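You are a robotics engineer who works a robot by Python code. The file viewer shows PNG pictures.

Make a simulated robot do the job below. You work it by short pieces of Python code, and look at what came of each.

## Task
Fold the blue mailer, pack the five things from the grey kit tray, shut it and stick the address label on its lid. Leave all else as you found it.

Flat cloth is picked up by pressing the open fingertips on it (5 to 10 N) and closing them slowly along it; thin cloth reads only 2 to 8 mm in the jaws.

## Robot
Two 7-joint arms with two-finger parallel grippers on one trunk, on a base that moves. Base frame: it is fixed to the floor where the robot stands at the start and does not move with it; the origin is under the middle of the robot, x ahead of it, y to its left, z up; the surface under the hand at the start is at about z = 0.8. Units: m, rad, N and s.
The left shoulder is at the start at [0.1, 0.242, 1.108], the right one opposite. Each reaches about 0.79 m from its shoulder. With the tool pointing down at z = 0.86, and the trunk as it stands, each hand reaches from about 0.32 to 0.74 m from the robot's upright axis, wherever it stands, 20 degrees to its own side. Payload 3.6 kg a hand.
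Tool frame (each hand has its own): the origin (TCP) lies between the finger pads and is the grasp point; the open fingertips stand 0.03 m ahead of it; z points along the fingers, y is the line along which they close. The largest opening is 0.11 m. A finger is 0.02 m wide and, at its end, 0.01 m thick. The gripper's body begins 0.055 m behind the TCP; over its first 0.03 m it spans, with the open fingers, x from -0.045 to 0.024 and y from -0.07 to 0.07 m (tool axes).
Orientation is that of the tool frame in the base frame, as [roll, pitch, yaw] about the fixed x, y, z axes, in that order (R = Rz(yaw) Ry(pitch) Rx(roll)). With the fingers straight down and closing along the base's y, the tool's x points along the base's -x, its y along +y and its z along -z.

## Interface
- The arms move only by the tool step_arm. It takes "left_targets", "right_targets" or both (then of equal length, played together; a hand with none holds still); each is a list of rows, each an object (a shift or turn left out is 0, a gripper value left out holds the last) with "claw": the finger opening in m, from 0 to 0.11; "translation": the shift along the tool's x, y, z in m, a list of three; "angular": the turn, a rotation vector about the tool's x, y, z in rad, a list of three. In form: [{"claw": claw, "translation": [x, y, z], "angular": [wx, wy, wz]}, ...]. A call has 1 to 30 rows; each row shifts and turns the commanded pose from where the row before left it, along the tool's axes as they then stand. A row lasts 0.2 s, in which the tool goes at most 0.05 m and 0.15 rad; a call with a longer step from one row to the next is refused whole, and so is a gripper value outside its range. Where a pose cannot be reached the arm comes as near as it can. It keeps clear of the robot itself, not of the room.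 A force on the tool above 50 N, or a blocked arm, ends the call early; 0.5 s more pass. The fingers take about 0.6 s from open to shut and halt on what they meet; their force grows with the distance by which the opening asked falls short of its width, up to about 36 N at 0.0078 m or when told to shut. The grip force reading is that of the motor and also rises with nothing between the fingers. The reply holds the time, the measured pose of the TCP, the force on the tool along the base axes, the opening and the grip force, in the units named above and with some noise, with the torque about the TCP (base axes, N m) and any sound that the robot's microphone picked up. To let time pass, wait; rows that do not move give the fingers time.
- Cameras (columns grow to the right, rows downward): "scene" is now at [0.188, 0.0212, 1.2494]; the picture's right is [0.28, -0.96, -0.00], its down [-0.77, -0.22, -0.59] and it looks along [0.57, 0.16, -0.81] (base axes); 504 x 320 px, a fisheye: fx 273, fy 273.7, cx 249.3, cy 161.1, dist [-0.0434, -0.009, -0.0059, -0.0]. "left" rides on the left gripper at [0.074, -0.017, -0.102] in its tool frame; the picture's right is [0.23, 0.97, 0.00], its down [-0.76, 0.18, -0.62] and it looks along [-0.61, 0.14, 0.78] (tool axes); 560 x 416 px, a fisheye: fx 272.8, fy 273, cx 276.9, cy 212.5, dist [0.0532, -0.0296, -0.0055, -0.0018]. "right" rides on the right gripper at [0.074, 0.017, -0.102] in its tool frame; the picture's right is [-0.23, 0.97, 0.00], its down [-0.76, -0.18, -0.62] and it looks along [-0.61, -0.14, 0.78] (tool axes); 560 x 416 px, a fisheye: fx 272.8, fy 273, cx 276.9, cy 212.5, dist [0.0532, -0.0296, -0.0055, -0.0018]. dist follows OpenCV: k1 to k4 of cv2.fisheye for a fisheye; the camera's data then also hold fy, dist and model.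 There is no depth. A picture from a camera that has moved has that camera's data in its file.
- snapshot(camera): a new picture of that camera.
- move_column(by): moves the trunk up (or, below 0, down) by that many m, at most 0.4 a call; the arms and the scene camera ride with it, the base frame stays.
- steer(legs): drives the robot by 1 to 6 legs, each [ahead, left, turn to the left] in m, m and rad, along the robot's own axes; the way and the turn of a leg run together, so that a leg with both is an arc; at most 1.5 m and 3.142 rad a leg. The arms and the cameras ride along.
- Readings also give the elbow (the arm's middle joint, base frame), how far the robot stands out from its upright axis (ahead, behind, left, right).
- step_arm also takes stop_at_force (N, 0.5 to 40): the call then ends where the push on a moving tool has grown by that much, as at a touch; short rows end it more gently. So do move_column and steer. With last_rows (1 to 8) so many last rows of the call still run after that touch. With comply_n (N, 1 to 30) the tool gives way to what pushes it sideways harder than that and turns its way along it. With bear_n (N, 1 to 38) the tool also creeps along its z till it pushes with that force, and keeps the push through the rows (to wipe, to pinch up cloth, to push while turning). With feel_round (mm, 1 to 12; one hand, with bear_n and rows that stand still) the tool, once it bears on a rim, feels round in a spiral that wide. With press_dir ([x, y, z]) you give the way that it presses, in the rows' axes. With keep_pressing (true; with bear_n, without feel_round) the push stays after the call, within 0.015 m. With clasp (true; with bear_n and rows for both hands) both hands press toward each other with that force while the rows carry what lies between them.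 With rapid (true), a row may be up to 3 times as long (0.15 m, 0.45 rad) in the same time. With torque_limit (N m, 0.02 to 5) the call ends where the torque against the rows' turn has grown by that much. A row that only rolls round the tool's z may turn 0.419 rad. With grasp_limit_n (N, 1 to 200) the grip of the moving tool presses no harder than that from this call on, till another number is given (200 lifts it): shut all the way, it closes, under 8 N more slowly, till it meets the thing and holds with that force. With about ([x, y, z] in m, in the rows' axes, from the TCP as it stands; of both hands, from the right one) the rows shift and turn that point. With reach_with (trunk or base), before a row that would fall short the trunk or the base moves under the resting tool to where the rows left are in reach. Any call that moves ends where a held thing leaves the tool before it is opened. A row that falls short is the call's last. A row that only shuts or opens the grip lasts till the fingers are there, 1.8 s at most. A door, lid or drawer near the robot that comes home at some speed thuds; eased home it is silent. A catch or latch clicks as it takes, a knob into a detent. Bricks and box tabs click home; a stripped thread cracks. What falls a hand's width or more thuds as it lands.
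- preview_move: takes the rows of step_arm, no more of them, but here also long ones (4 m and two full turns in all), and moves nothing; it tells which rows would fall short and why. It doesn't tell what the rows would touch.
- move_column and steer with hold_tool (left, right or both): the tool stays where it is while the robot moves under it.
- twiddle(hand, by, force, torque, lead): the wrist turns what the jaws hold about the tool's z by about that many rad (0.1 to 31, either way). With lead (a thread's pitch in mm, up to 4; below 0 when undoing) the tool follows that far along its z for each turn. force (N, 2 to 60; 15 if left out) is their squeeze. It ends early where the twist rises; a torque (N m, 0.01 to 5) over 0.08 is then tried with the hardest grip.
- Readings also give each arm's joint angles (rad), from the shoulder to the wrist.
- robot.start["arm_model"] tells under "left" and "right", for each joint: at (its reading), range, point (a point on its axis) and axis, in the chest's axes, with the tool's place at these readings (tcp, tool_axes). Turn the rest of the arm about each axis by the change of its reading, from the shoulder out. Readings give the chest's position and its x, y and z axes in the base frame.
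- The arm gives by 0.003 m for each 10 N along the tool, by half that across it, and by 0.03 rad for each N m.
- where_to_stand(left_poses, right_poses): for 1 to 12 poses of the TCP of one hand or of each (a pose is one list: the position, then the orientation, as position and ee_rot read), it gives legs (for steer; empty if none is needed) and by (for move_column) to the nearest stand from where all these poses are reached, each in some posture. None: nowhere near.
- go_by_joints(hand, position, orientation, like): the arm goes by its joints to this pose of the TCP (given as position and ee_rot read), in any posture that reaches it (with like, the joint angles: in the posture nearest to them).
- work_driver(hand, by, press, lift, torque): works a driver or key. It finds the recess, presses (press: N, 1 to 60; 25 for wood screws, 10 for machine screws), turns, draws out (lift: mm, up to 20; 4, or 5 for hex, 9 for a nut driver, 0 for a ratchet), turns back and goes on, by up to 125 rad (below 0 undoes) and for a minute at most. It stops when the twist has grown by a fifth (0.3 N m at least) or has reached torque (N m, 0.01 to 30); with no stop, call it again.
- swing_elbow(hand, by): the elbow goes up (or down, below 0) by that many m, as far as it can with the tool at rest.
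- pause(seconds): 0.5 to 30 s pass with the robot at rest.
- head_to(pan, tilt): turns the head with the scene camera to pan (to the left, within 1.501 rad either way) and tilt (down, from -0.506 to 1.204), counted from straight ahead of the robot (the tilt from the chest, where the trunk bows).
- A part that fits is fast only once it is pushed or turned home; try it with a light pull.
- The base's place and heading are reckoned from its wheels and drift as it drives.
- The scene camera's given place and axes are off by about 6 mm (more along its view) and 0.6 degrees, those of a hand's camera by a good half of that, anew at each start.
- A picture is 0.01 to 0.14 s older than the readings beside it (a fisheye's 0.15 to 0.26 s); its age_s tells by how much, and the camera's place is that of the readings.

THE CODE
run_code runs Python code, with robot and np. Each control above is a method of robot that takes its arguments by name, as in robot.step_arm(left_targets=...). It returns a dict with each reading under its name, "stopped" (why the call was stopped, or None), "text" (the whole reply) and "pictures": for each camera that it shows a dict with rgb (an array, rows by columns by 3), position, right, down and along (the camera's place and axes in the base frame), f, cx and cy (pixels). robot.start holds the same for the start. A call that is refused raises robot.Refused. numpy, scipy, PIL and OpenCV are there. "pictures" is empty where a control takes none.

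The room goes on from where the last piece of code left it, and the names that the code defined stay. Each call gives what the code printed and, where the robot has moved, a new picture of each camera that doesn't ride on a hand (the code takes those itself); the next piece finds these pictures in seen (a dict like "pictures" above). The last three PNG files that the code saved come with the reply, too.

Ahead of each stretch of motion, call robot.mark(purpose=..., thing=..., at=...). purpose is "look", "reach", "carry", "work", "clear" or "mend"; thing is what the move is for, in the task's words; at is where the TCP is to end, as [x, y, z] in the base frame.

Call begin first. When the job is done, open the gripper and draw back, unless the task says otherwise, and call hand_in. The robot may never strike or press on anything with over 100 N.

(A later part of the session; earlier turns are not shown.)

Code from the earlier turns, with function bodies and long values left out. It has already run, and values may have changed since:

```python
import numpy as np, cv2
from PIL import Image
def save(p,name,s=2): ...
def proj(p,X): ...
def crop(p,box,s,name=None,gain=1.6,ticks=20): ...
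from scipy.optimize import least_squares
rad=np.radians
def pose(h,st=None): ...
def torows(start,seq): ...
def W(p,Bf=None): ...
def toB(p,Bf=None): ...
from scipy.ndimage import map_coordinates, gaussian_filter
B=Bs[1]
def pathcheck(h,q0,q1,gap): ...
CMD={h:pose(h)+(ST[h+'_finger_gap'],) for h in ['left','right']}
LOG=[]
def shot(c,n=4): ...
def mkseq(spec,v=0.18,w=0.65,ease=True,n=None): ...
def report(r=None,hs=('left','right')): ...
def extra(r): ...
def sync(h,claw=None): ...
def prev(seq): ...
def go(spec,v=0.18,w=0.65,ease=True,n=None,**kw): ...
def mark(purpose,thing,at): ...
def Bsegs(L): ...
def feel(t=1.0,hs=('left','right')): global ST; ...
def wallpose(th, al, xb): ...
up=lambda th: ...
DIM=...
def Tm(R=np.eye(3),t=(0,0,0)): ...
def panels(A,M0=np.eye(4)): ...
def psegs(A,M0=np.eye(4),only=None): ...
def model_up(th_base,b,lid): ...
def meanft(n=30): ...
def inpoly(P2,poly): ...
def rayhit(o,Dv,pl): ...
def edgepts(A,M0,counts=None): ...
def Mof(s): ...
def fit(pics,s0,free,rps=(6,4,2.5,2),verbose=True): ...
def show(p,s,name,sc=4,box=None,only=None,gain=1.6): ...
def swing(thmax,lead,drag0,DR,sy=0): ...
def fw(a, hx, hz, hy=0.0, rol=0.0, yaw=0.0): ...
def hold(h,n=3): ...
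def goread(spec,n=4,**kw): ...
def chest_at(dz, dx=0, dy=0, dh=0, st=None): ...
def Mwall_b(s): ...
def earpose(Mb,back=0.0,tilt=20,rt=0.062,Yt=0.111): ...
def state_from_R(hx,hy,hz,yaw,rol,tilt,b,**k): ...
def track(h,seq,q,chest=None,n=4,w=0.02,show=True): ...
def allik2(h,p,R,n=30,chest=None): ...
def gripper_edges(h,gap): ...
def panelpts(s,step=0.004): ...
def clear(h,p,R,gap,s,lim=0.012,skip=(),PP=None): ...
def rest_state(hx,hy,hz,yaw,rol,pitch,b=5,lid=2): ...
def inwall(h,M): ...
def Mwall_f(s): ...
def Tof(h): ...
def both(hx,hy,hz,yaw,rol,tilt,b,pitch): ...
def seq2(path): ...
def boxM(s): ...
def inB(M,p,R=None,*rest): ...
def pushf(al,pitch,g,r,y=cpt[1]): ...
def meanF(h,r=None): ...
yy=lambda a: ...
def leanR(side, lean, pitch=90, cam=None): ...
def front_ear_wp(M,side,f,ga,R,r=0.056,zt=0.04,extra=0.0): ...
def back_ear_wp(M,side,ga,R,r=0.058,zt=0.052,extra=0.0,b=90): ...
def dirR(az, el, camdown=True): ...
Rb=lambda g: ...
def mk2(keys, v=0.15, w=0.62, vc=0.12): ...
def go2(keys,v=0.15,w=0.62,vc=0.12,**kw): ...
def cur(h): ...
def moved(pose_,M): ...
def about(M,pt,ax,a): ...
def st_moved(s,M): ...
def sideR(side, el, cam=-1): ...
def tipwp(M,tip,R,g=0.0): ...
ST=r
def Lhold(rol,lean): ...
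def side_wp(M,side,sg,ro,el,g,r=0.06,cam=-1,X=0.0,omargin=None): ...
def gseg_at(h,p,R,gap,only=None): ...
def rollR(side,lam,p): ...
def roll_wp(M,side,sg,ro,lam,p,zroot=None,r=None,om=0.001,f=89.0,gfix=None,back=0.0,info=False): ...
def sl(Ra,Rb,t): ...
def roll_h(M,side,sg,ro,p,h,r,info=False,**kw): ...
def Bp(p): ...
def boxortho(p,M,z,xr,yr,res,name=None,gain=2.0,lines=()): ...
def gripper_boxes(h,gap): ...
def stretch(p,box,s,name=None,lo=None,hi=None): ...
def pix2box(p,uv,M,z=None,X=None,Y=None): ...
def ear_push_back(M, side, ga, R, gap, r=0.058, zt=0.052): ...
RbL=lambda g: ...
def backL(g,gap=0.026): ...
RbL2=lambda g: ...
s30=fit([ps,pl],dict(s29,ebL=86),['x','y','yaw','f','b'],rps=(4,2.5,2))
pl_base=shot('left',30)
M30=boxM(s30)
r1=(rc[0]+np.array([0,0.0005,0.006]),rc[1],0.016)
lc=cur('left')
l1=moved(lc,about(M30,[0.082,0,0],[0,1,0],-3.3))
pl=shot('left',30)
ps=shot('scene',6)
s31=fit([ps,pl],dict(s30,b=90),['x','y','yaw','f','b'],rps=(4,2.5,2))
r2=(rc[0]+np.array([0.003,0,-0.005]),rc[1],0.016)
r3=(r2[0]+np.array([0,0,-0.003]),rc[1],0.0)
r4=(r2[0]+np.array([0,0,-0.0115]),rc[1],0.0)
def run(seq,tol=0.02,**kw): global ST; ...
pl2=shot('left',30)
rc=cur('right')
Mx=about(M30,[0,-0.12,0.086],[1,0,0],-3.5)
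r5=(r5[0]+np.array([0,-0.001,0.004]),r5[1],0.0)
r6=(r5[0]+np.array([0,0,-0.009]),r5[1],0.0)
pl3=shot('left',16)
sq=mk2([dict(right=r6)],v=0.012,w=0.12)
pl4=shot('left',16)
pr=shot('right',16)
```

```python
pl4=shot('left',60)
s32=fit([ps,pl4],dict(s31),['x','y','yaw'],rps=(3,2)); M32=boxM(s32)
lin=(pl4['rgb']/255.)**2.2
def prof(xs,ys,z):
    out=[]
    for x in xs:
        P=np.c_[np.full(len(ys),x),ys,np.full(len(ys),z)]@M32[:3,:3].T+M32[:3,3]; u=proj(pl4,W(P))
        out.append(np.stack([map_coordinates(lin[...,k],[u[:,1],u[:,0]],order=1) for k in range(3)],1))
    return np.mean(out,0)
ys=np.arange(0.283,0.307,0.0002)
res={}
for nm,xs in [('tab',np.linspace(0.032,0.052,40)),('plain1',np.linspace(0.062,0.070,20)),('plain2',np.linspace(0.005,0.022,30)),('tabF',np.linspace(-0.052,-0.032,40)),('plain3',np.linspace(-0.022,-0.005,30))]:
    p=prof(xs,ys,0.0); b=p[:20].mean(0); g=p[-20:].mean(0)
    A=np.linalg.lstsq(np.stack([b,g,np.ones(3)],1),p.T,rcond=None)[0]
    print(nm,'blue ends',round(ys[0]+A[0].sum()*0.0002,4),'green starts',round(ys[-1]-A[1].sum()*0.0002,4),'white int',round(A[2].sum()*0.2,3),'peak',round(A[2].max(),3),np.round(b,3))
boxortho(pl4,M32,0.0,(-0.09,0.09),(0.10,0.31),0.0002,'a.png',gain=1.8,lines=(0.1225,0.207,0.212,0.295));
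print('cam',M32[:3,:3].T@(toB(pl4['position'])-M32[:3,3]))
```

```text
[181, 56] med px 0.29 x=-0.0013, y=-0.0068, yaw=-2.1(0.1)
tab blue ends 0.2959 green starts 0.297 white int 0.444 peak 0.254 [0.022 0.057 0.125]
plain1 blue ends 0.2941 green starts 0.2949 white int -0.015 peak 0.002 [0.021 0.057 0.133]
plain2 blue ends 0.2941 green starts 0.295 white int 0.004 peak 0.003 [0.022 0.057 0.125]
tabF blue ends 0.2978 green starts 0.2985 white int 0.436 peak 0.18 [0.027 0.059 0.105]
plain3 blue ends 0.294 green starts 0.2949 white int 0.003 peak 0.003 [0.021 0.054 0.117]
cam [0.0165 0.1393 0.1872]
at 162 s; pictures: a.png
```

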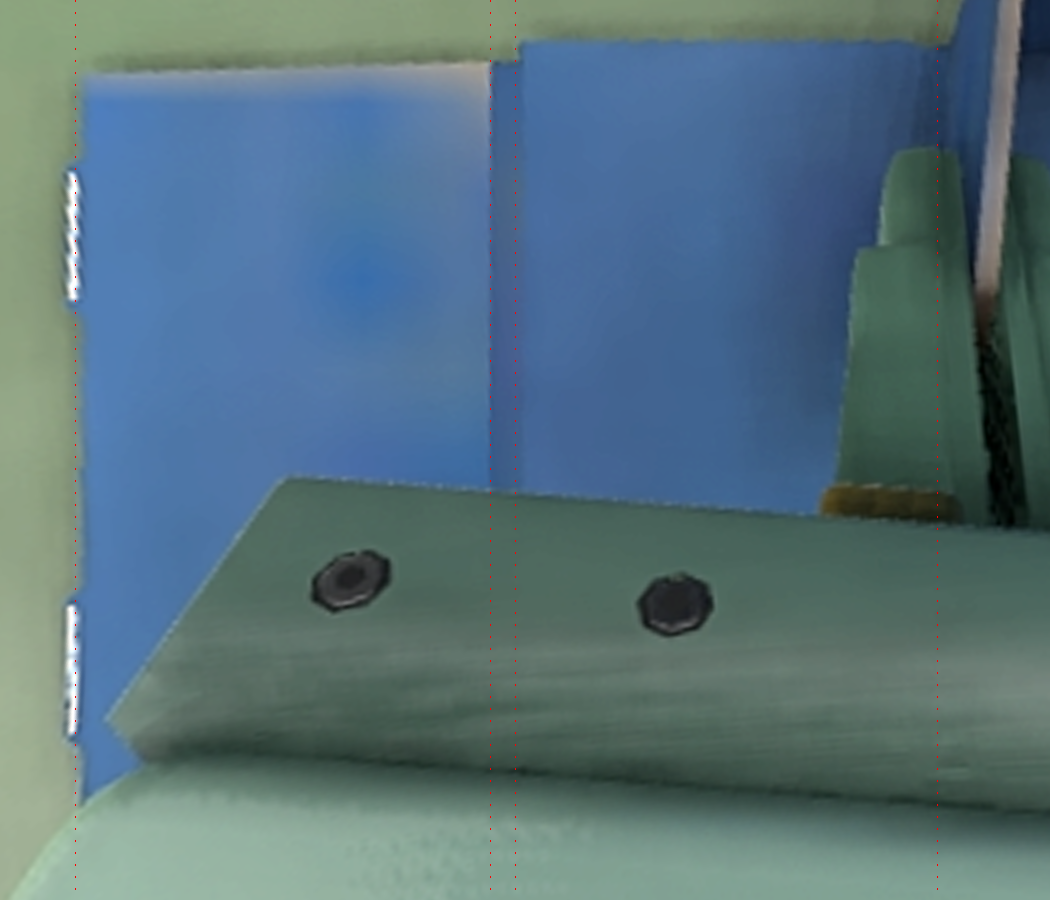

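```python
pr=shot('right',30); ps=shot('scene',30)
s33=fit([ps,pl4],dict(s32),['x','y','yaw','f','b'],rps=(3,2)); M33=boxM(s33)
save(pr,'r.png',2)
def planeview(p,M,o,u,v,ur,vr,res,gain=2.0,vl=()):
    us=np.arange(ur[0],ur[1],res); vs=np.arange(vr[1],vr[0],-res); U,V=np.meshgrid(us,vs)
    P=(np.array(o)+U[...,None]*np.array(u)+V[...,None]*np.array(v)).reshape(-1,3)@M[:3,:3].T+M[:3,3]
    q=proj(p,W(P)).reshape(U.shape+(2,)).astype(np.float32)
    im=cv2.remap(np.clip(p['rgb'].astype(float)*gain,0,255).astype(np.uint8),q[...,0],q[...,1],cv2.INTER_CUBIC)
    for y in vl: im[int((vr[1]-y)/res),::6]=(255,0,0)
    return im
a=planeview(ps,M33,[-0.0832,0,0],[0,-1,0],[-np.cos(rad(s33['f'])),0,1],(-0.21,0.135),(0.05,0.1),0.0003,vl=(0.082,0.077))
b=planeview(pr,M33,[-0.081,0,0],[0,-1,0],[-np.cos(rad(s33['f'])),0,1],(-0.21,0.135),(0.05,0.1),0.0003,gain=3,vl=(0.082,0.077))
Image.fromarray(np.vstack([a,b])).save('a.png')
```

```text
[182, 57] med px 0.21 x=-0.0010, y=-0.0069, yaw=-2.0(0.1), f=88.5(0.4), b=92.8(0.2)
at 162 s; pictures: r.png, a.png
```

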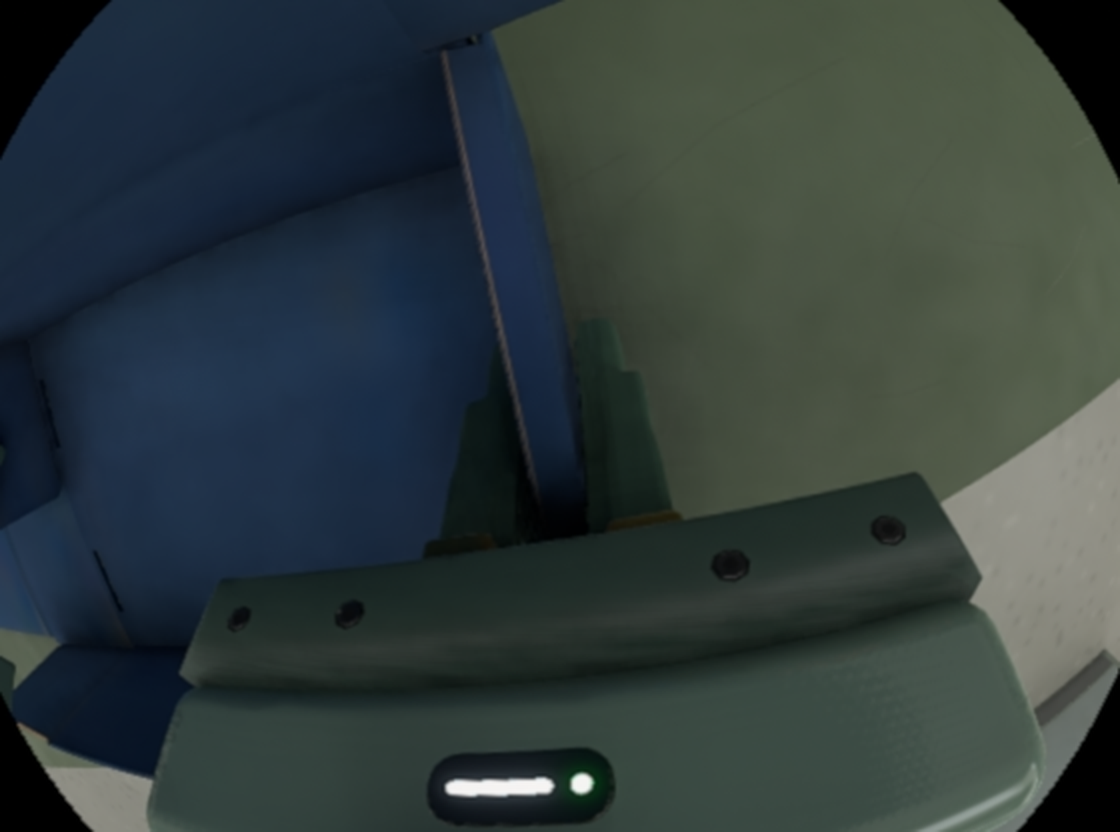

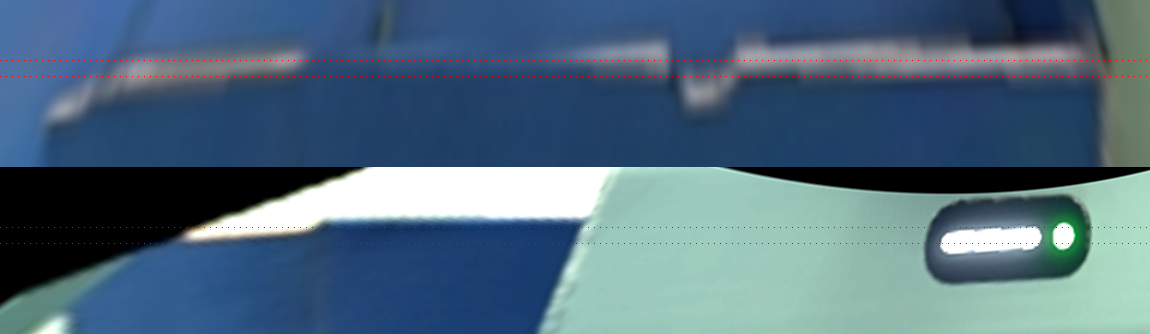

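```python
sL=dict(s33,sR=90,rR=180,b=88.5,ebL=84,efL=0); M33=boxM(sL)
Re=rollR(1,12,84)
w0=front_ear_wp(M33,1,88.5,0,Re,zt=0.048,extra=0.014)
gsF=np.linspace(8,159,12)
arcF=[front_ear_wp(M33,1,88.5,g,Re,zt=0.048) for g in gsF]
lc=cur('left')
t1=(lc[0]-0.006*lc[1][:,2],lc[1],0.018)
t2=tipwp(M33,[-0.002,0.130,0.085],sl(M33[:3,:3].T@lc[1],Re,0.2),0.018)
t3=tipwp(M33,[-0.06,0.16,0.103],sl(M33[:3,:3].T@lc[1],Re,0.7),0.0)
t4=(w0[0]+np.array([0,-0.001,0.046]),w0[1],0.0)
sq=mkseq({'left':[t1+(0.04,),t2,t3,t4,w0]},v=0.13,w=0.6)
PP=panelpts(sL)
for s_ in sq['left']: print(np.round(toB(s_[0]),3),clear('left',toB(s_[0]),B[1].T@s_[1],s_[2],sL,lim=0.007,PP=PP))
for w_,g in zip(arcF,gsF): print(round(g),clear('left',*w_,dict(sL,efL=g),0.008))
track('left',[t2,t3,w0,arcF[5],arcF[-1]],np.array(ST['left_joint angles']));
```

```text
[0.021 0.116 0.072] [('tip-', 'ebL', 0.0033), ('fing-', 'ebL', 0.0031)]
[0.006 0.12  0.089] []
[-0.01   0.125  0.108] []
[-0.029  0.136  0.119] []
[-0.047  0.149  0.127] []
[-0.067  0.161  0.133] []
[-0.09   0.171  0.128] []
[-0.106  0.178  0.117] []
[-0.106  0.179  0.092] []
[-0.106  0.179  0.079] []
8 [('tip+', 'efL', 0.0015), ('fing+', 'efL', 0.0063), ('tip-', 'efL', 0.0035)]
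22 [('tip+', 'efL', 0.0021), ('fing+', 'efL', 0.0064), ('tip-', 'efL', 0.0057)]
35 [('tip+', 'efL', 0.0019), ('fing+', 'efL', 0.0065)]
49 [('tip+', 'efL', 0.0016), ('fing+', 'efL', 0.0067)]
63 [('tip+', 'efL', 0.0014), ('fing+', 'efL', 0.0071)]
77 [('tip+', 'efL', 0.0016), ('fing+', 'efL', 0.0063)]
90 [('tip+', 'efL', 0.0017), ('fing+', 'efL', 0.0038)]
104 [('tip+', 'efL', 0.0019), ('fing+', 'efL', 0.0037)]
118 [('tip+', 'efL', 0.0016), ('fing+', 'efL', 0.0039)]
132 [('tip+', 'efL', 0.0016), ('fing+', 'efL', 0.0039)]
145 [('tip+', 'efL', 0.0017), ('fing+', 'efL', 0.0039), ('tip-', 'efL', 0.0076)]
159 [('tip+', 'efL', 0.0014), ('fing+', 'efL', 0.0033), ('tip-', 'efL', 0.0052), ('fing-', 'efL', 0.0053)]
   [ 2.12  0.59 -2.17  2.27 -2.6   1.28  1.46] err 0.0 0.0 elbow [-0.14  0.4   0.41] d 0.306
   [ 2.2   0.81 -2.11  2.33 -2.12  1.2   1.17] err 0.0 0.0 elbow [-0.18  0.45  0.41] d 0.29
   [ 2.08  0.9  -2.19  2.36 -2.08  1.12  1.13] err 0.0 0.0 elbow [-0.19  0.48  0.38] d 0.283
   [ 2.03  0.72 -2.1   2.06 -1.9   1.09  0.98] err 0.0 0.0 elbow [-0.15  0.43  0.38] d 0.36
   [ 1.98  0.51 -2.03  2.06 -1.97  1.12  1.22] err 0.0 0.0 elbow [-0.12  0.38  0.38] d 0.36
at 162 s; pictures: none, as the robot has not moved
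```

```python
rh=(np.array([-0.002,-0.1272,0.0495]),M33[:3,:3]@rollR(-1,0,65.5),0.0)
mark('reach','front left ear of the blue mailer',w0[0])
r=go2([dict(left=cur('left'),right=rh,v=0.03),dict(left=t1,v=0.04),dict(left=t2),dict(left=t3),dict(left=t4),dict(left=w0)],v=0.13,w=0.6,grasp_limit_n=200)
mark('work','front left ear of the blue mailer',arcF[-1][0])
r=go({'left':arcF},v=0.085)
ps=shot('scene',2); pl=shot('left',2)
s34=fit([ps,pl],dict(sL,efL=158),['x','y','yaw','f','b'],rps=(6,4,2.5,2)); show(ps,s34,'a.png'); show(pl,s34,'b.png',sc=2,box=(0,0,560,416))
```

```text
preview 13 rows: every row is in reach
  >> left joints allow a turn about the tool's z of: [4.363, -2.094] | right joints allow a turn about the tool's z of: [4.014, -2.094] | stops so far: 2, the hardest at 53 N
left: B[-0.1045  0.1783  0.0761] z[ 0.1006 -0.2109 -0.9723] err[ 0.002  -0.0007 -0.0029] F[ 1.1417 -0.3829 -0.5   ] T[0.   0.   0.02] gap 0.0 gf 27.7 q[2.08, 0.899, -2.194, 2.365, -2.096, 1.114, 1.154]
right: B[-0.0031 -0.1267  0.0499] z[ 0.4056 -0.0155 -0.9139] err[-0.0011  0.0005  0.0004] F[ 0.6168 -0.1718  6.4   ] T[ 0.1192  0.5618 -0.06  ] gap 0.0089 gf 36.2 q[1.847, 0.583, -2.025, 2.096, 1.377, -1.445, -0.995]
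preview 11 rows: every row is in reach
  >> left joints allow a turn about the tool's z of: [4.363, -2.443] | stops so far: 2, the hardest at 53 N
left: B[-0.0495  0.0735  0.0786] z[ 0.101  -0.2107 -0.9723] err[ 0.0015 -0.0005 -0.0019] F[ 1.0226 -0.8685  1.3   ] T[-0.0026  0.0315  0.01  ] gap 0.0 gf 28.2 q[1.998, 0.501, -2.056, 2.054, -1.965, 1.093, 1.241]
[156, 49] med px 0.2 x=-0.0005, y=-0.0066, yaw=-1.4(0.1), f=90.0(0.3), b=85.3(0.5)
at 168 s; pictures: scene, a.png, b.png
```

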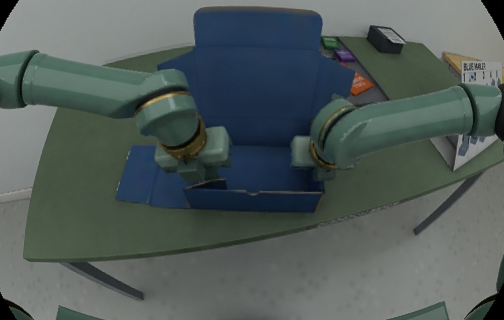

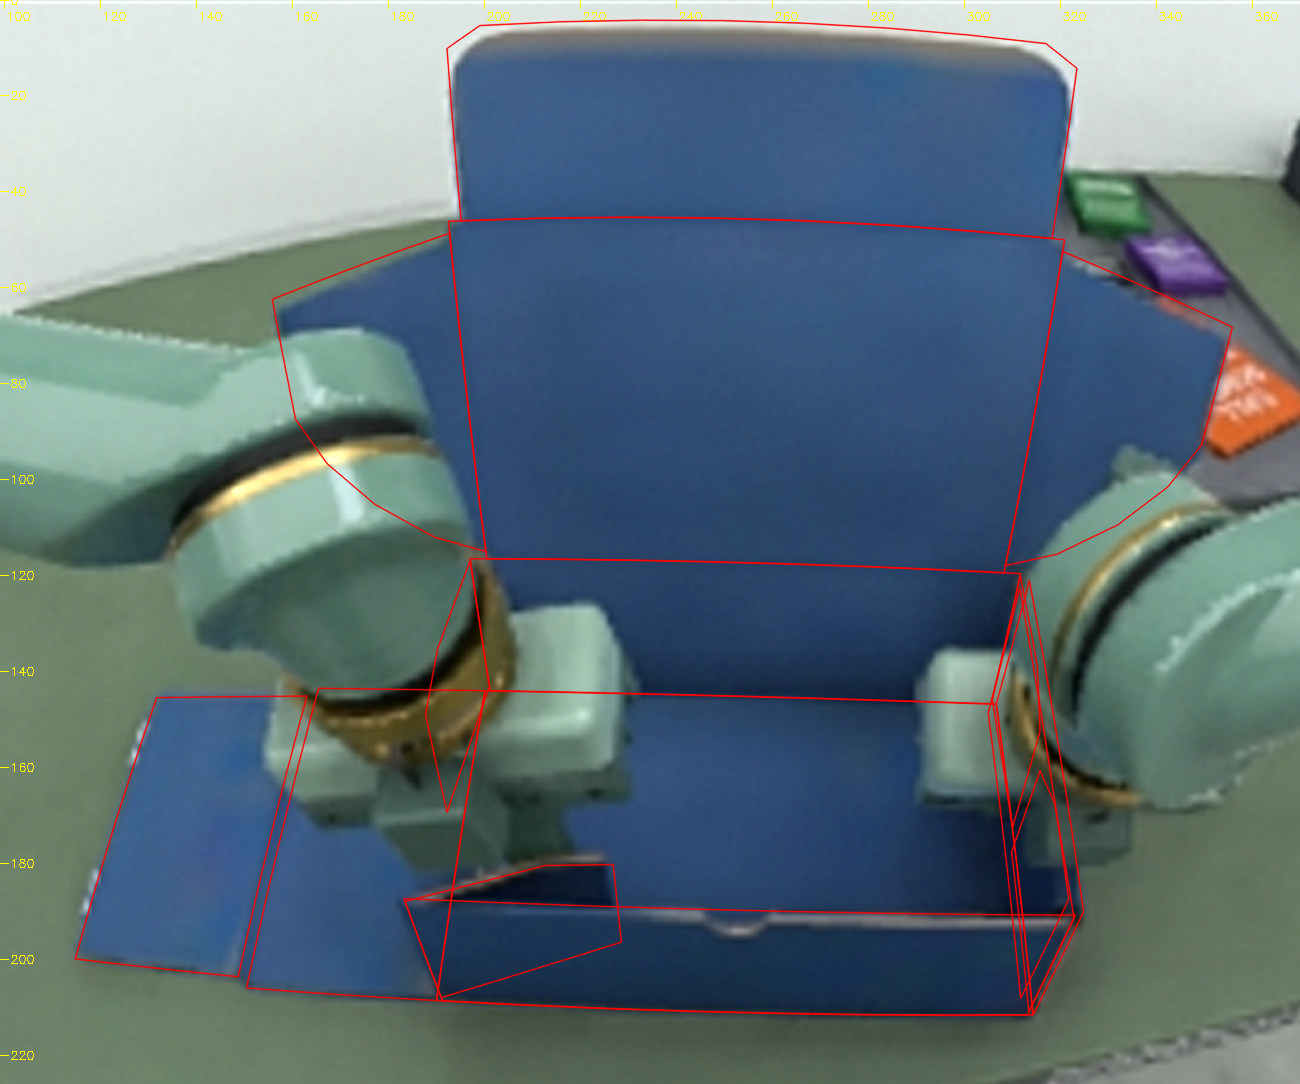

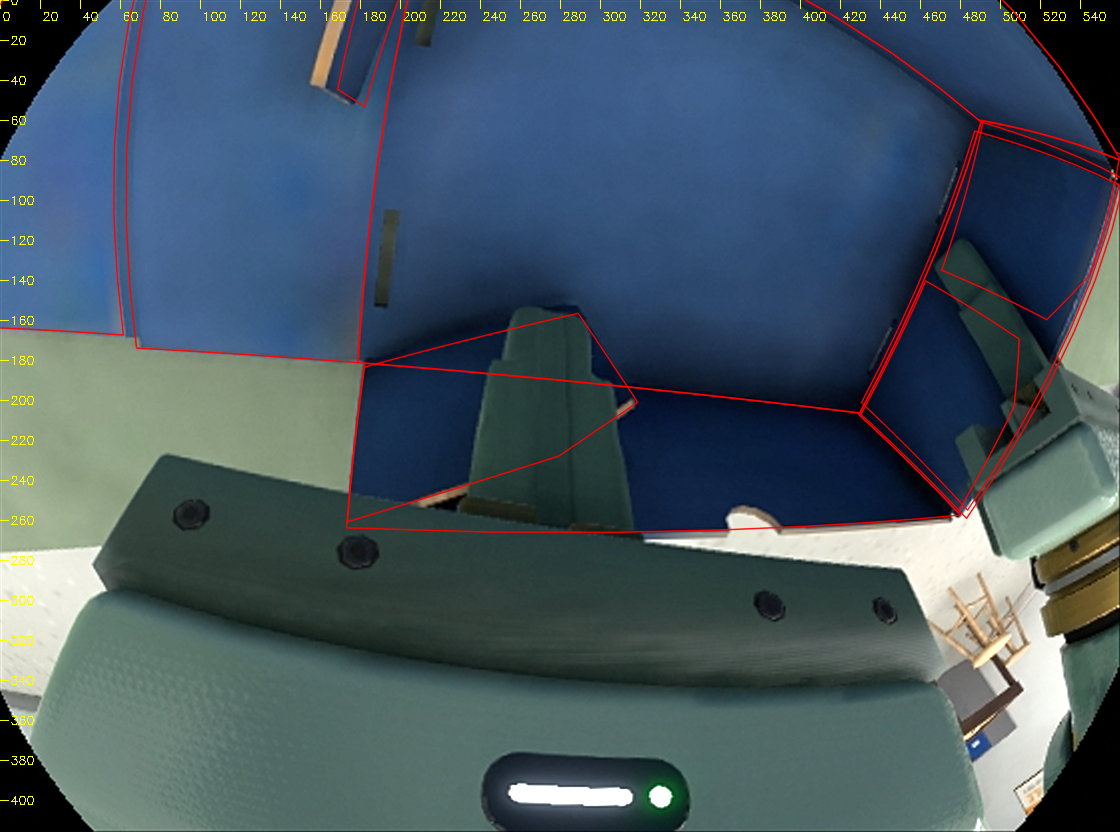

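```python
def flap_wp(M,side,sg,ro,lam,p,g=None,r=0.06,X=0.0,om=0.0005,info=False):
    R=rollR(side,lam,p); ey=np.array([0,side,0.]); ez=np.array([0,0,1.]); dv=lambda a: ey*np.cos(rad(a))+ez*np.sin(rad(a))
    yin=R[:,1]*np.sign(R[:,1]@(-ey+ez)); xt,zt=R[:,0],R[:,2]
    h0=ey*0.1225; h1=h0+dv(sg)*0.084; h2=h1+dv(sg+ro/2)*0.006; d=dv(sg+ro); o=dv(sg+ro-90); oo=dv(sg-90)
    def fing(c,g,s): return np.array([c+xt*x+s*yin*(g/2+y)+zt*0.03 for x in(-.01,.01) for y in(0,.011)])
    def eq(v):
        c=v[:3]; gg=v[3]; Fi=fing(c,gg,1); Fo=fing(c,gg,-1); di=(Fi-h2)@o-0.0012
        return [di.min(),(((Fo-h0)@oo).min()-0.0012-om) if g is None else gg-g,c[0]-X,(Fi[di.argmin()]-h2)@d-r]
    v=least_squares(eq,[X,side*0.15,0.07,0.05]).x; c=v[:3]; gg=max(v[3],0)
    if info:
        Fo=fing(c,gg,-1); j=((Fo-h0)@oo).argmin()
        print(f"sg{sg} ro{ro} lam{lam} p{p}: tcp{np.round(c,4)} g{gg:.4f} outer h{(Fo[j]-h0)@dv(sg):.3f} gap{(Fo[j]-h0)@oo-0.0012:.4f} low{Fo[:,2].min():.3f}",end=' ')
    return inB(M,c,R,float(gg))
DIM.update(Ho=0.084,St=0.006,Hi=0.0825)
sL=dict(s34,f=89,b=85.5,efL=81,ebL=79); M34=boxM(sL)
P1=[(9,0,50,72,0),(20,5,50,72,0),(35,9,49,72,0),(50,11,48,72,0.015),(65,12,46,72,0.04),(78,13,44,72,0.06),(89,15,42,72,0.075),(90,32,40,72,0.085),(90,50,38,71,0.092),(90,70,35,70,0.088)]
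k1=[]
for a in P1:
    w_=flap_wp(M34,1,*a,info=True); k1.append(w_); print(clear('left',*w_,dict(sL,sL=a[0],rL=a[1],efL=81 if a[0]<40 else 90,ebL=79 if a[0]<40 else 90),0.006))
P2=[(90,90,32,70,0.058),(90,110,26,69,0.058),(90,130,19,68,0.059),(90,150,12,68,0.06),(90,165,6,68,0.061),(90,178,0,68,0.062)]
k2=[]
for a in P2:
    w_=flap_wp(M34,1,*a[:4],r=a[4],info=True,om=0.001); k2.append(w_); print(clear('left',*w_,dict(sL,sL=a[0],rL=a[1],efL=90,ebL=90),0.006))
track('left',k1[::2]+k2,np.array(ST['left_joint angles']));
```

```text
sg9 ro0 lam50 p72: tcp[0.     0.2974 0.0302] g0.0000 outer h0.156 gap0.0094 low0.001 [('tip+', 'rL', -0.0048), ('fing+', 'rL', 0.0025), ('tip-', 'table', 0.004), ('tip-', 'rL', 0.0004), ('fing-', 'rL', 0.0026)]
sg20 ro5 lam50 p72: tcp[0.     0.2884 0.0632] g0.0000 outer h0.154 gap0.0048 low0.034 [('tip+', 'rL', -0.0047), ('fing+', 'rL', 0.0007)]
sg35 ro9 lam49 p72: tcp[0.     0.271  0.1053] g0.0000 outer h0.157 gap0.0004 low0.076 [('tip+', 'rL', 0.0013)]
sg50 ro11 lam48 p72: tcp[0.     0.2459 0.1286] g0.0150 outer h0.145 gap0.0137 low0.094 [('tip+', 'rL', 0.0018)]
sg65 ro12 lam46 p72: tcp[0.     0.2189 0.1397] g0.0400 outer h0.131 gap0.0345 low0.095 [('tip+', 'rL', 0.0022)]
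sg78 ro13 lam44 p72: tcp[0.     0.1922 0.1424] g0.0600 outer h0.111 gap0.0460 low0.091 [('tip+', 'rL', 0.0023)]
sg89 ro15 lam42 p72: tcp[0.     0.1671 0.1395] g0.0750 outer h0.092 gap0.0486 low0.084 [('tip+', 'rL', 0.0021)]
sg90 ro32 lam40 p72: tcp[0.     0.1514 0.1311] g0.0850 outer h0.080 gap0.0399 low0.073 [('tip+', 'rL', 0.0018)]
sg90 ro50 lam38 p71: tcp[0.     0.1392 0.1187] g0.0920 outer h0.066 gap0.0322 low0.059 [('tip+', 'rL', 0.0013)]
sg90 ro70 lam35 p70: tcp[0.     0.1173 0.1112] g0.0880 outer h0.060 gap0.0115 low0.054 [('tip+', 'rL', 0.0017)]
sg90 ro90 lam32 p70: tcp[0.     0.1092 0.0961] g0.0760 outer h0.049 gap0.0010 low0.043 [('tip+', 'rL', 0.0013), ('tip-', 'ebL', 0.0059), ('tip-', 'sL', 0.0027)]
sg90 ro110 lam26 p69: tcp[0.     0.1075 0.082 ] g0.0690 outer h0.038 gap0.0010 low0.034 [('tip+', 'rL', 0.0016), ('tip-', 'ebL', 0.0055), ('tip-', 'sL', 0.0026)]
sg90 ro130 lam19 p68: tcp[0.     0.1082 0.0701] g0.0567 outer h0.031 gap0.0010 low0.027 [('tip+', 'rL', 0.0017), ('tip-', 'ebL', 0.0053), ('tip-', 'sL', 0.0024)]
sg90 ro150 lam12 p68: tcp[0.     0.1117 0.0609] g0.0399 outer h0.026 gap0.0010 low0.024 [('tip+', 'rL', 0.0017), ('tip-', 'ebL', 0.005), ('tip-', 'sL', 0.0026)]
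sg90 ro165 lam6 p68: tcp[0.     0.1155 0.0562] g0.0252 outer h0.024 gap0.0010 low0.022 [('tip+', 'rL', 0.0016), ('fing+', 'rL', 0.0057), ('tip-', 'ebL', 0.0049), ('tip-', 'sL', 0.0022), ('fing-', 'sL', 0.0052)]
sg90 ro178 lam0 p68: tcp[0.     0.1189 0.0537] g0.0116 outer h0.022 gap0.0010 low0.022 [('tip+', 'rL', 0.0013), ('fing+', 'rL', 0.0023), ('tip-', 'efL', 0.0047), ('tip-', 'ebL', 0.0047), ('tip-', 'sL', 0.0022), ('fing-', 'efL', 0.0047), ('fing-', 'ebL', 0.0047), ('fing-', 'sL', 0.0022)]
   [ 1.39  1.25 -1.69  1.72 -0.9   0.7  -0.29] err 0.0 0.0 elbow [-0.28  0.53  0.28] d 0.435
   [ 1.6   1.3  -1.71  1.9  -1.13  0.74  0.06] err 0.0 0.0 elbow [-0.29  0.54  0.31] d 0.396
   [ 1.74  1.22 -1.75  2.03 -1.4   0.72  0.47] err 0.0 0.0 elbow [-0.27  0.53  0.32] d 0.366
   [ 1.8   1.08 -1.8   2.09 -1.68  0.71  0.84] err 0.0 0.0 elbow [-0.23  0.51  0.33] d 0.352
   [ 1.79  0.97 -1.84  2.11 -1.94  0.72  1.08] err 0.0 0.0 elbow [-0.2   0.49  0.33] d 0.348
   [ 1.78  0.83 -1.86  2.1  -2.2   0.83  1.29] err 0.0 0.0 elbow [-0.17  0.46  0.32] d 0.35
   [ 1.79  0.77 -1.9   2.1  -2.32  0.93  1.34] err 0.0 0.0 elbow [-0.15  0.44  0.33] d 0.351
   [ 1.82  0.69 -1.95  2.09 -2.4   1.05  1.37] err 0.0 0.0 elbow [-0.14  0.42  0.33] d 0.353
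   [ 1.86  0.62 -2.    2.07 -2.43  1.15  1.35] err 0.0 0.0 elbow [-0.13  0.41  0.34] d 0.358
   [ 1.89  0.55 -2.05  2.05 -2.44  1.24  1.34] err 0.0 0.0 elbow [-0.12  0.39  0.35] d 0.363
   [ 1.93  0.49 -2.09  2.03 -2.44  1.32  1.31] err 0.0 0.0 elbow [-0.11  0.37  0.36] d 0.368
at 168 s; pictures: none, as the robot has not moved
```

```python
w_=front_ear_wp(M34,1,89.5,169,Re,zt=0.048)
r=run(mkseq({'left':[w_]},v=0.025),stop_at_force=4); report(hs=['left']); r=robot.pause(seconds=1.5); ST=r; extra(r)
R0h=cur('right')
def Rroll(a): return moved(R0h,about(M34,[0,-0.124,-0.0012],[1,0,0],a))
R40=rollR(1,50,72)
retF=[front_ear_wp(M34,1,89,g,Re,zt=0.048) for g in [150,130,110,90,72]]
keys=[dict(left=w_,v=0.09) for w_ in retF]+[dict(left=tipwp(M34,[-0.02,0.21,0.06],sl(Re,R40,0.45))),
   dict(left=tipwp(M34,[-0.005,0.29,0.065],R40),right=Rroll(1)),dict(left=tipwp(M34,[0,0.322,0.048],R40),right=Rroll(4)),dict(left=tipwp(M34,[0,0.312,0.018],R40),right=Rroll(7))]
for k,ro in zip(keys[5:],[0,1,4,7]):
    s_=st_moved(sL,about(M34,[0,-0.124,0],[1,0,0],ro)); print(clear('left',*k['left'],s_,0.012))
mark('reach','left side wall of the blue mailer',keys[-1]['left'][0])
r=go2(keys)
ps=shot('scene',4); pl=shot('left',4); pr=shot('right',4)
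s35=fit([ps,pl],dict(s_),['x','y','z','yaw','rol','pit','sL','b','f'],rps=(8,6,4,2.5,2)); show(ps,s35,'a.png'); show(pl,s35,'b.png',sc=2,box=(0,0,560,416))
```

```text
>> left joints allow a turn about the tool's z of: [4.363, -2.443] | stops so far: 2, the hardest at 53 N
left: B[-0.0577  0.0682  0.0786] z[ 0.1017 -0.2089 -0.9726] err[ 0.0028 -0.0005 -0.0013] F[0.7508 1.2986 0.5   ] T[-0.0315 -0.0026  0.03  ] gap 0.0 gf 28.1 q[1.993, 0.487, -2.051, 2.082, -1.997, 1.1, 1.3]
  >> stops so far: 2, the hardest at 53 N
[]
[]
[]
[('tip-', 'table', 0.0101)]
preview 15 rows: every row is in reach
  >> left joints allow a turn about the tool's z of: [2.618, -3.84] | right joints allow a turn about the tool's z of: [4.189, -2.269] | stops so far: 2, the hardest at 53 N
left: B[0.0002 0.323  0.035 ] z[ 0.2938 -0.7344 -0.6118] err[ 0.0017 -0.0044 -0.0038] F[ 0.092   0.0392 -0.3   ] T[-0.0315 -0.0026  0.    ] gap 0.0 gf 28.4 q[1.515, 1.307, -1.85, 1.684, -0.77, 0.757, -0.461]
right: B[-0.0024 -0.1327  0.0509] z[ 0.4141  0.0898 -0.9058] err[-0.0002  0.0004  0.0014] F[-0.1461 -0.932   4.8   ] T[-0.129  0.532  0.03 ] gap 0.0089 gf 35.7 q[1.803, 0.682, -1.995, 2.122, 1.278, -1.318, -1.051]
[215, 148] med px 0.29 x=-0.0001, y=-0.0073, z=0.0130, yaw=-1.4(0.1), rol=6.5(0.2), pit=-0.2(0.2), sL=0.6(0.2), b=86.2(0.2), f=86.9(0.4)
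at 174 s; pictures: scene, a.png, b.png
```

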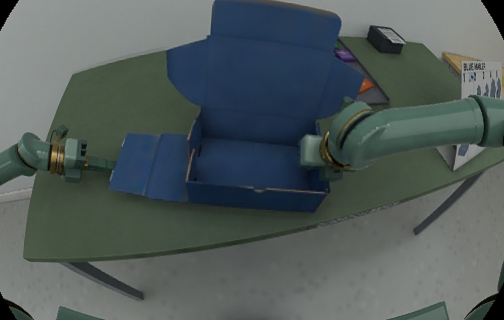

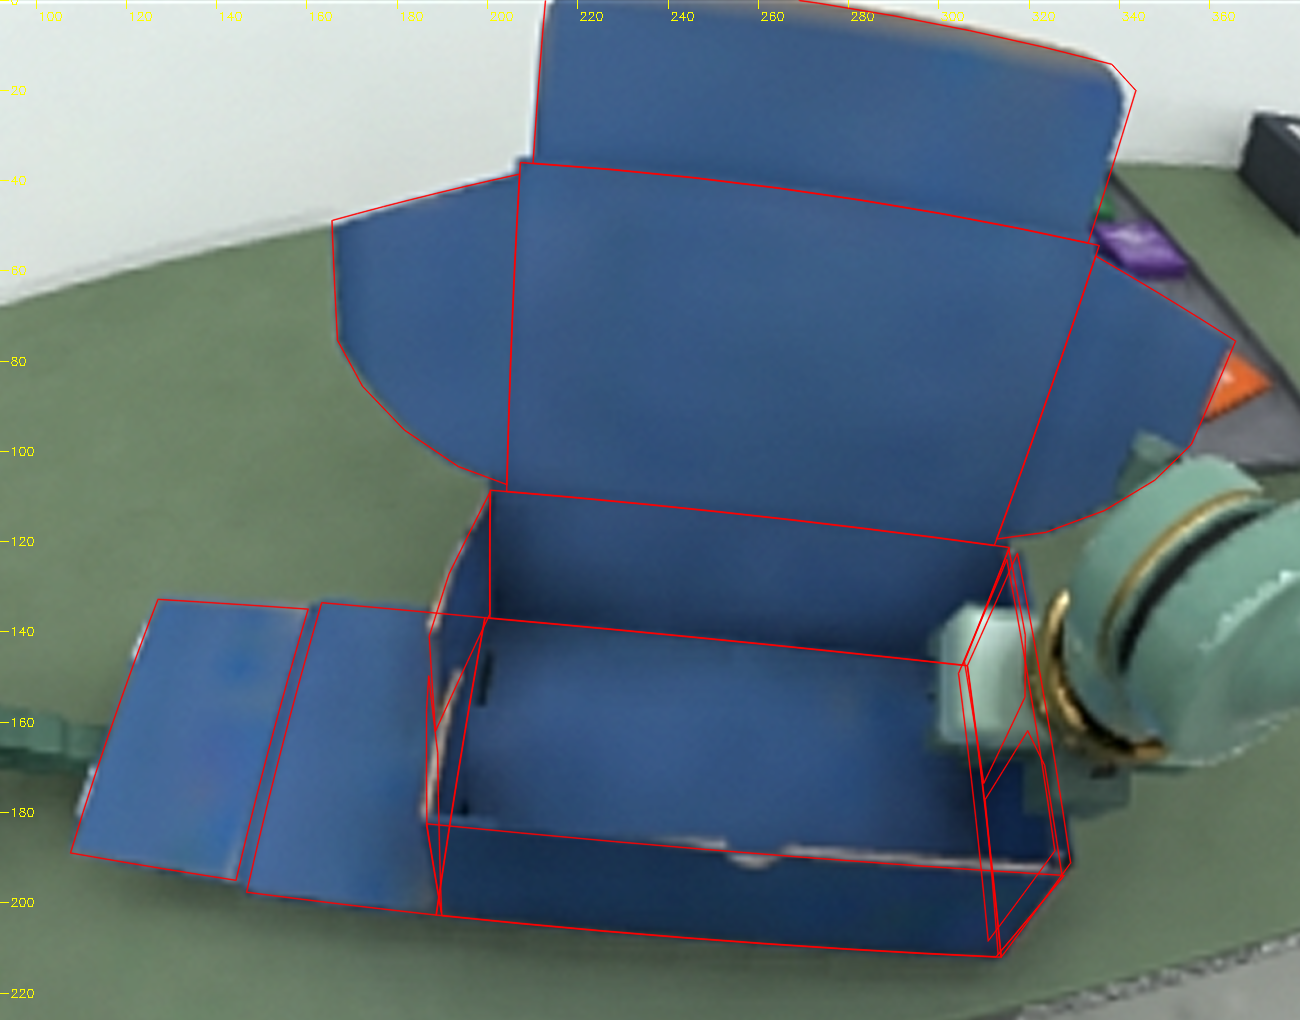

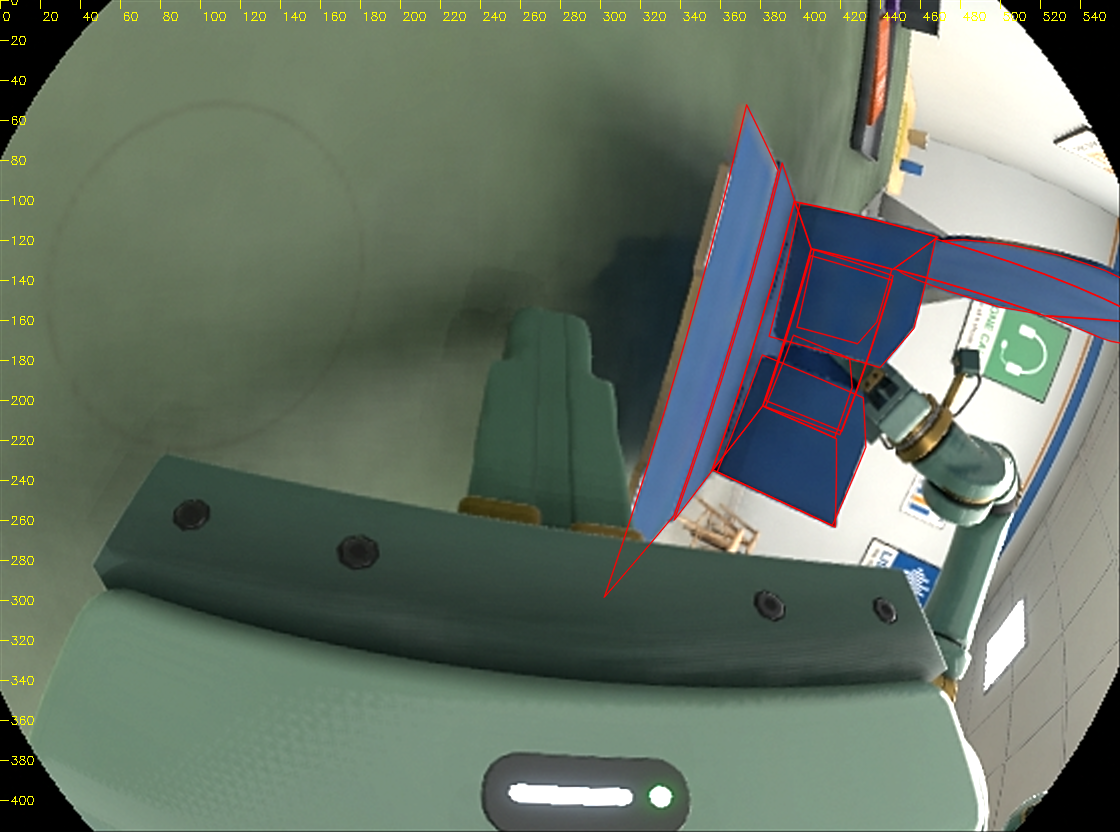

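```python
pl=shot('left',16); crop(pl,(330,60,390,160),10,'a.png',gain=1.6)
sync('left')
kB=tipwp(M34,[0,0.276,0.019],R40)
mark('work','left side wall of the blue mailer',k1[6][0])
r=go2([dict(left=kB,right=Rroll(7),v=0.09),dict(left=flap_wp(M34,1,17,3,50,72,0),right=Rroll(2),v=0.08),dict(left=flap_wp(M34,1,22,5,50,72,0),right=Rroll(0),v=0.06)])
sq=mk2([dict(left=flap_wp(M34,1,30,8,49,72,0)),dict(left=flap_wp(M34,1,38,9,49,72,0)),dict(left=flap_wp(M34,1,47,11,48,72,0.01))],v=0.05)
r=run(sq,stop_at_force=4); report()
ps=shot('scene',4); pl=shot('left',4); pr=shot('right',4)
s36=fit([ps,pl,pr],dict(sL,sL=47,rL=11,efL=88,ebL=84),['x','y','yaw','sL','rL','b','f'],rps=(8,6,4,2.5,2)); show(ps,s36,'b.png')
```

```text
preview 6 rows: every row is in reach
  >> left joints allow a turn about the tool's z of: [2.793, -3.491] | right joints allow a turn about the tool's z of: [4.014, -2.094] | stops so far: 2, the hardest at 53 N
left: B[0.0056 0.2829 0.0735] z[ 0.2943 -0.7368 -0.6086] err[-0.0009  0.0032  0.003 ] F[-1.1958 -0.5099 -1.2   ] T[ 0.0288 -0.0421 -0.02  ] gap 0.0 gf 28.1 q[1.689, 1.295, -1.93, 1.831, -0.887, 0.674, -0.187]
right: B[-0.0017 -0.1255  0.0495] z[ 0.4074 -0.0161 -0.9131] err[0.0003 0.0017 0.    ] F[ 1.78   -3.1546  7.8   ] T[ 0.1064  0.7194 -0.11  ] gap 0.0089 gf 36.0 q[1.84, 0.583, -2.019, 2.089, 1.375, -1.443, -0.995]
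  >> left joints allow a turn about the tool's z of: [3.142, -3.142] | stops so far: 2, the hardest at 53 N
left: B[0.0041 0.2485 0.1303] z[ 0.294  -0.7144 -0.635 ] err[-0.0016  0.0047  0.0021] F[-0.4072 -0.0649 -1.3   ] T[ 0.0131 -0.0053 -0.02  ] gap 0.0124 gf 0.0 q[1.874, 1.29, -1.95, 1.976, -1.133, 0.695, 0.182]
right: B[-0.0028 -0.1259  0.0498] z[ 0.4059 -0.0094 -0.9139] err[-0.0008  0.0013  0.0003] F[ 0.6262 -2.2333  7.4   ] T[ 0.1667  0.6799 -0.01  ] gap 0.0089 gf 35.8 q[1.838, 0.585, -2.019, 2.091, 1.374, -1.44, -1.0]
[193, 144, 28] med px 0.55 x=-0.0001, y=-0.0056, yaw=-1.7(0.1), sL=45.6(0.5), rL=11.9(1.0), b=86.2(0.1), f=89.7(0.6)
at 179 s; pictures: scene, a.png, b.png
```

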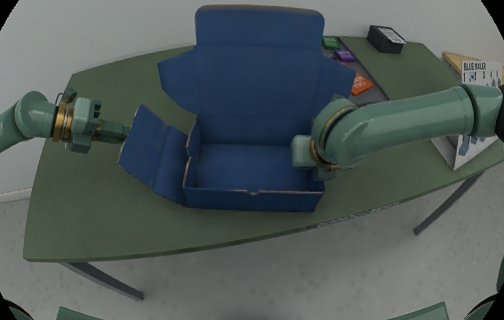

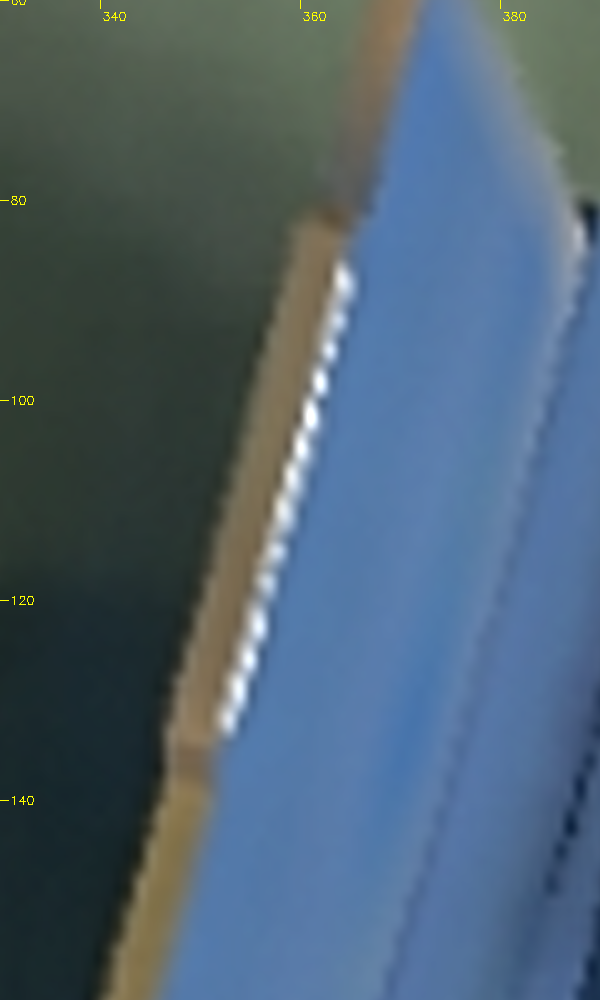

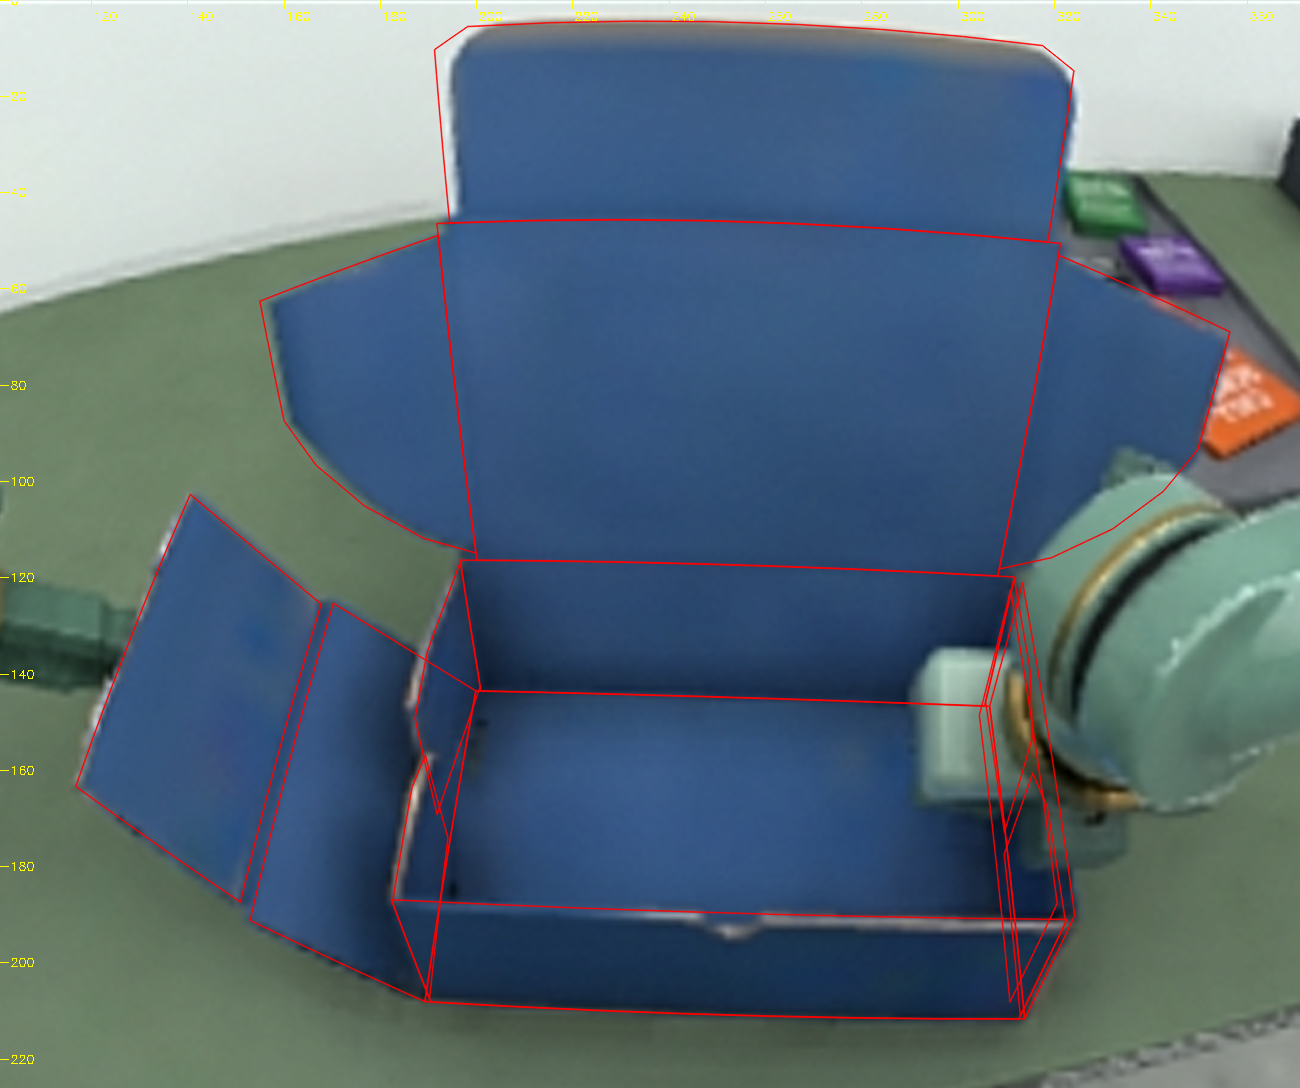

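```python
sync('left')
sL=dict(s36,x=-0.0003,y=-0.0064,yaw=-1.6); M36=boxM(sL)
k1=[flap_wp(M36,1,*a) for a in P1]
mark('work','left side wall of the blue mailer',k1[-1][0])
r=go2([dict(left=w_) for w_ in k1[4:]],v=0.09,vc=0.1)
ps=shot('scene',4); pl=shot('left',4); pr=shot('right',4)
s37=fit([ps,pl,pr],dict(sL,sL=90,rL=70,efL=90,ebL=90),['x','y','yaw','sL','rL','b','f'],rps=(6,4,2.5,2)); show(ps,s37,'a.png'); show(pl,s37,'b.png',sc=2,box=(0,0,560,416))
```

```text
preview 10 rows: every row is in reach
  >> left joints allow a turn about the tool's z of: [5.061, -2.618] | stops so far: 2, the hardest at 53 N
left: B[0.0024 0.1101 0.1136] z[ 0.3335 -0.5495 -0.7661] err[-0.0005 -0.0007 -0.0001] F[-0.0378  0.8536  0.8   ] T[-0.0564  0.0303  0.02  ] gap 0.088 gf 0.1 q[2.03, 0.817, -2.142, 2.119, -2.075, 0.567, 1.421]
right: B[-0.0029 -0.1258  0.0498] z[ 0.4057 -0.0146 -0.9139] err[-0.0009  0.0014  0.0003] F[ 0.3395 -1.0511  8.8   ] T[ 0.0564  0.709  -0.03  ] gap 0.0089 gf 36.1 q[1.836, 0.579, -2.021, 2.086, 1.374, -1.44, -0.998]
[161, 66, 39] med px 0.39 x=-0.0005, y=-0.0070, yaw=-2.1(0.1), sL=88.8(0.4), rL=89.7(0.6), b=86.2(0.2), f=89.1(0.6)
at 181 s; pictures: scene, a.png, b.png
```

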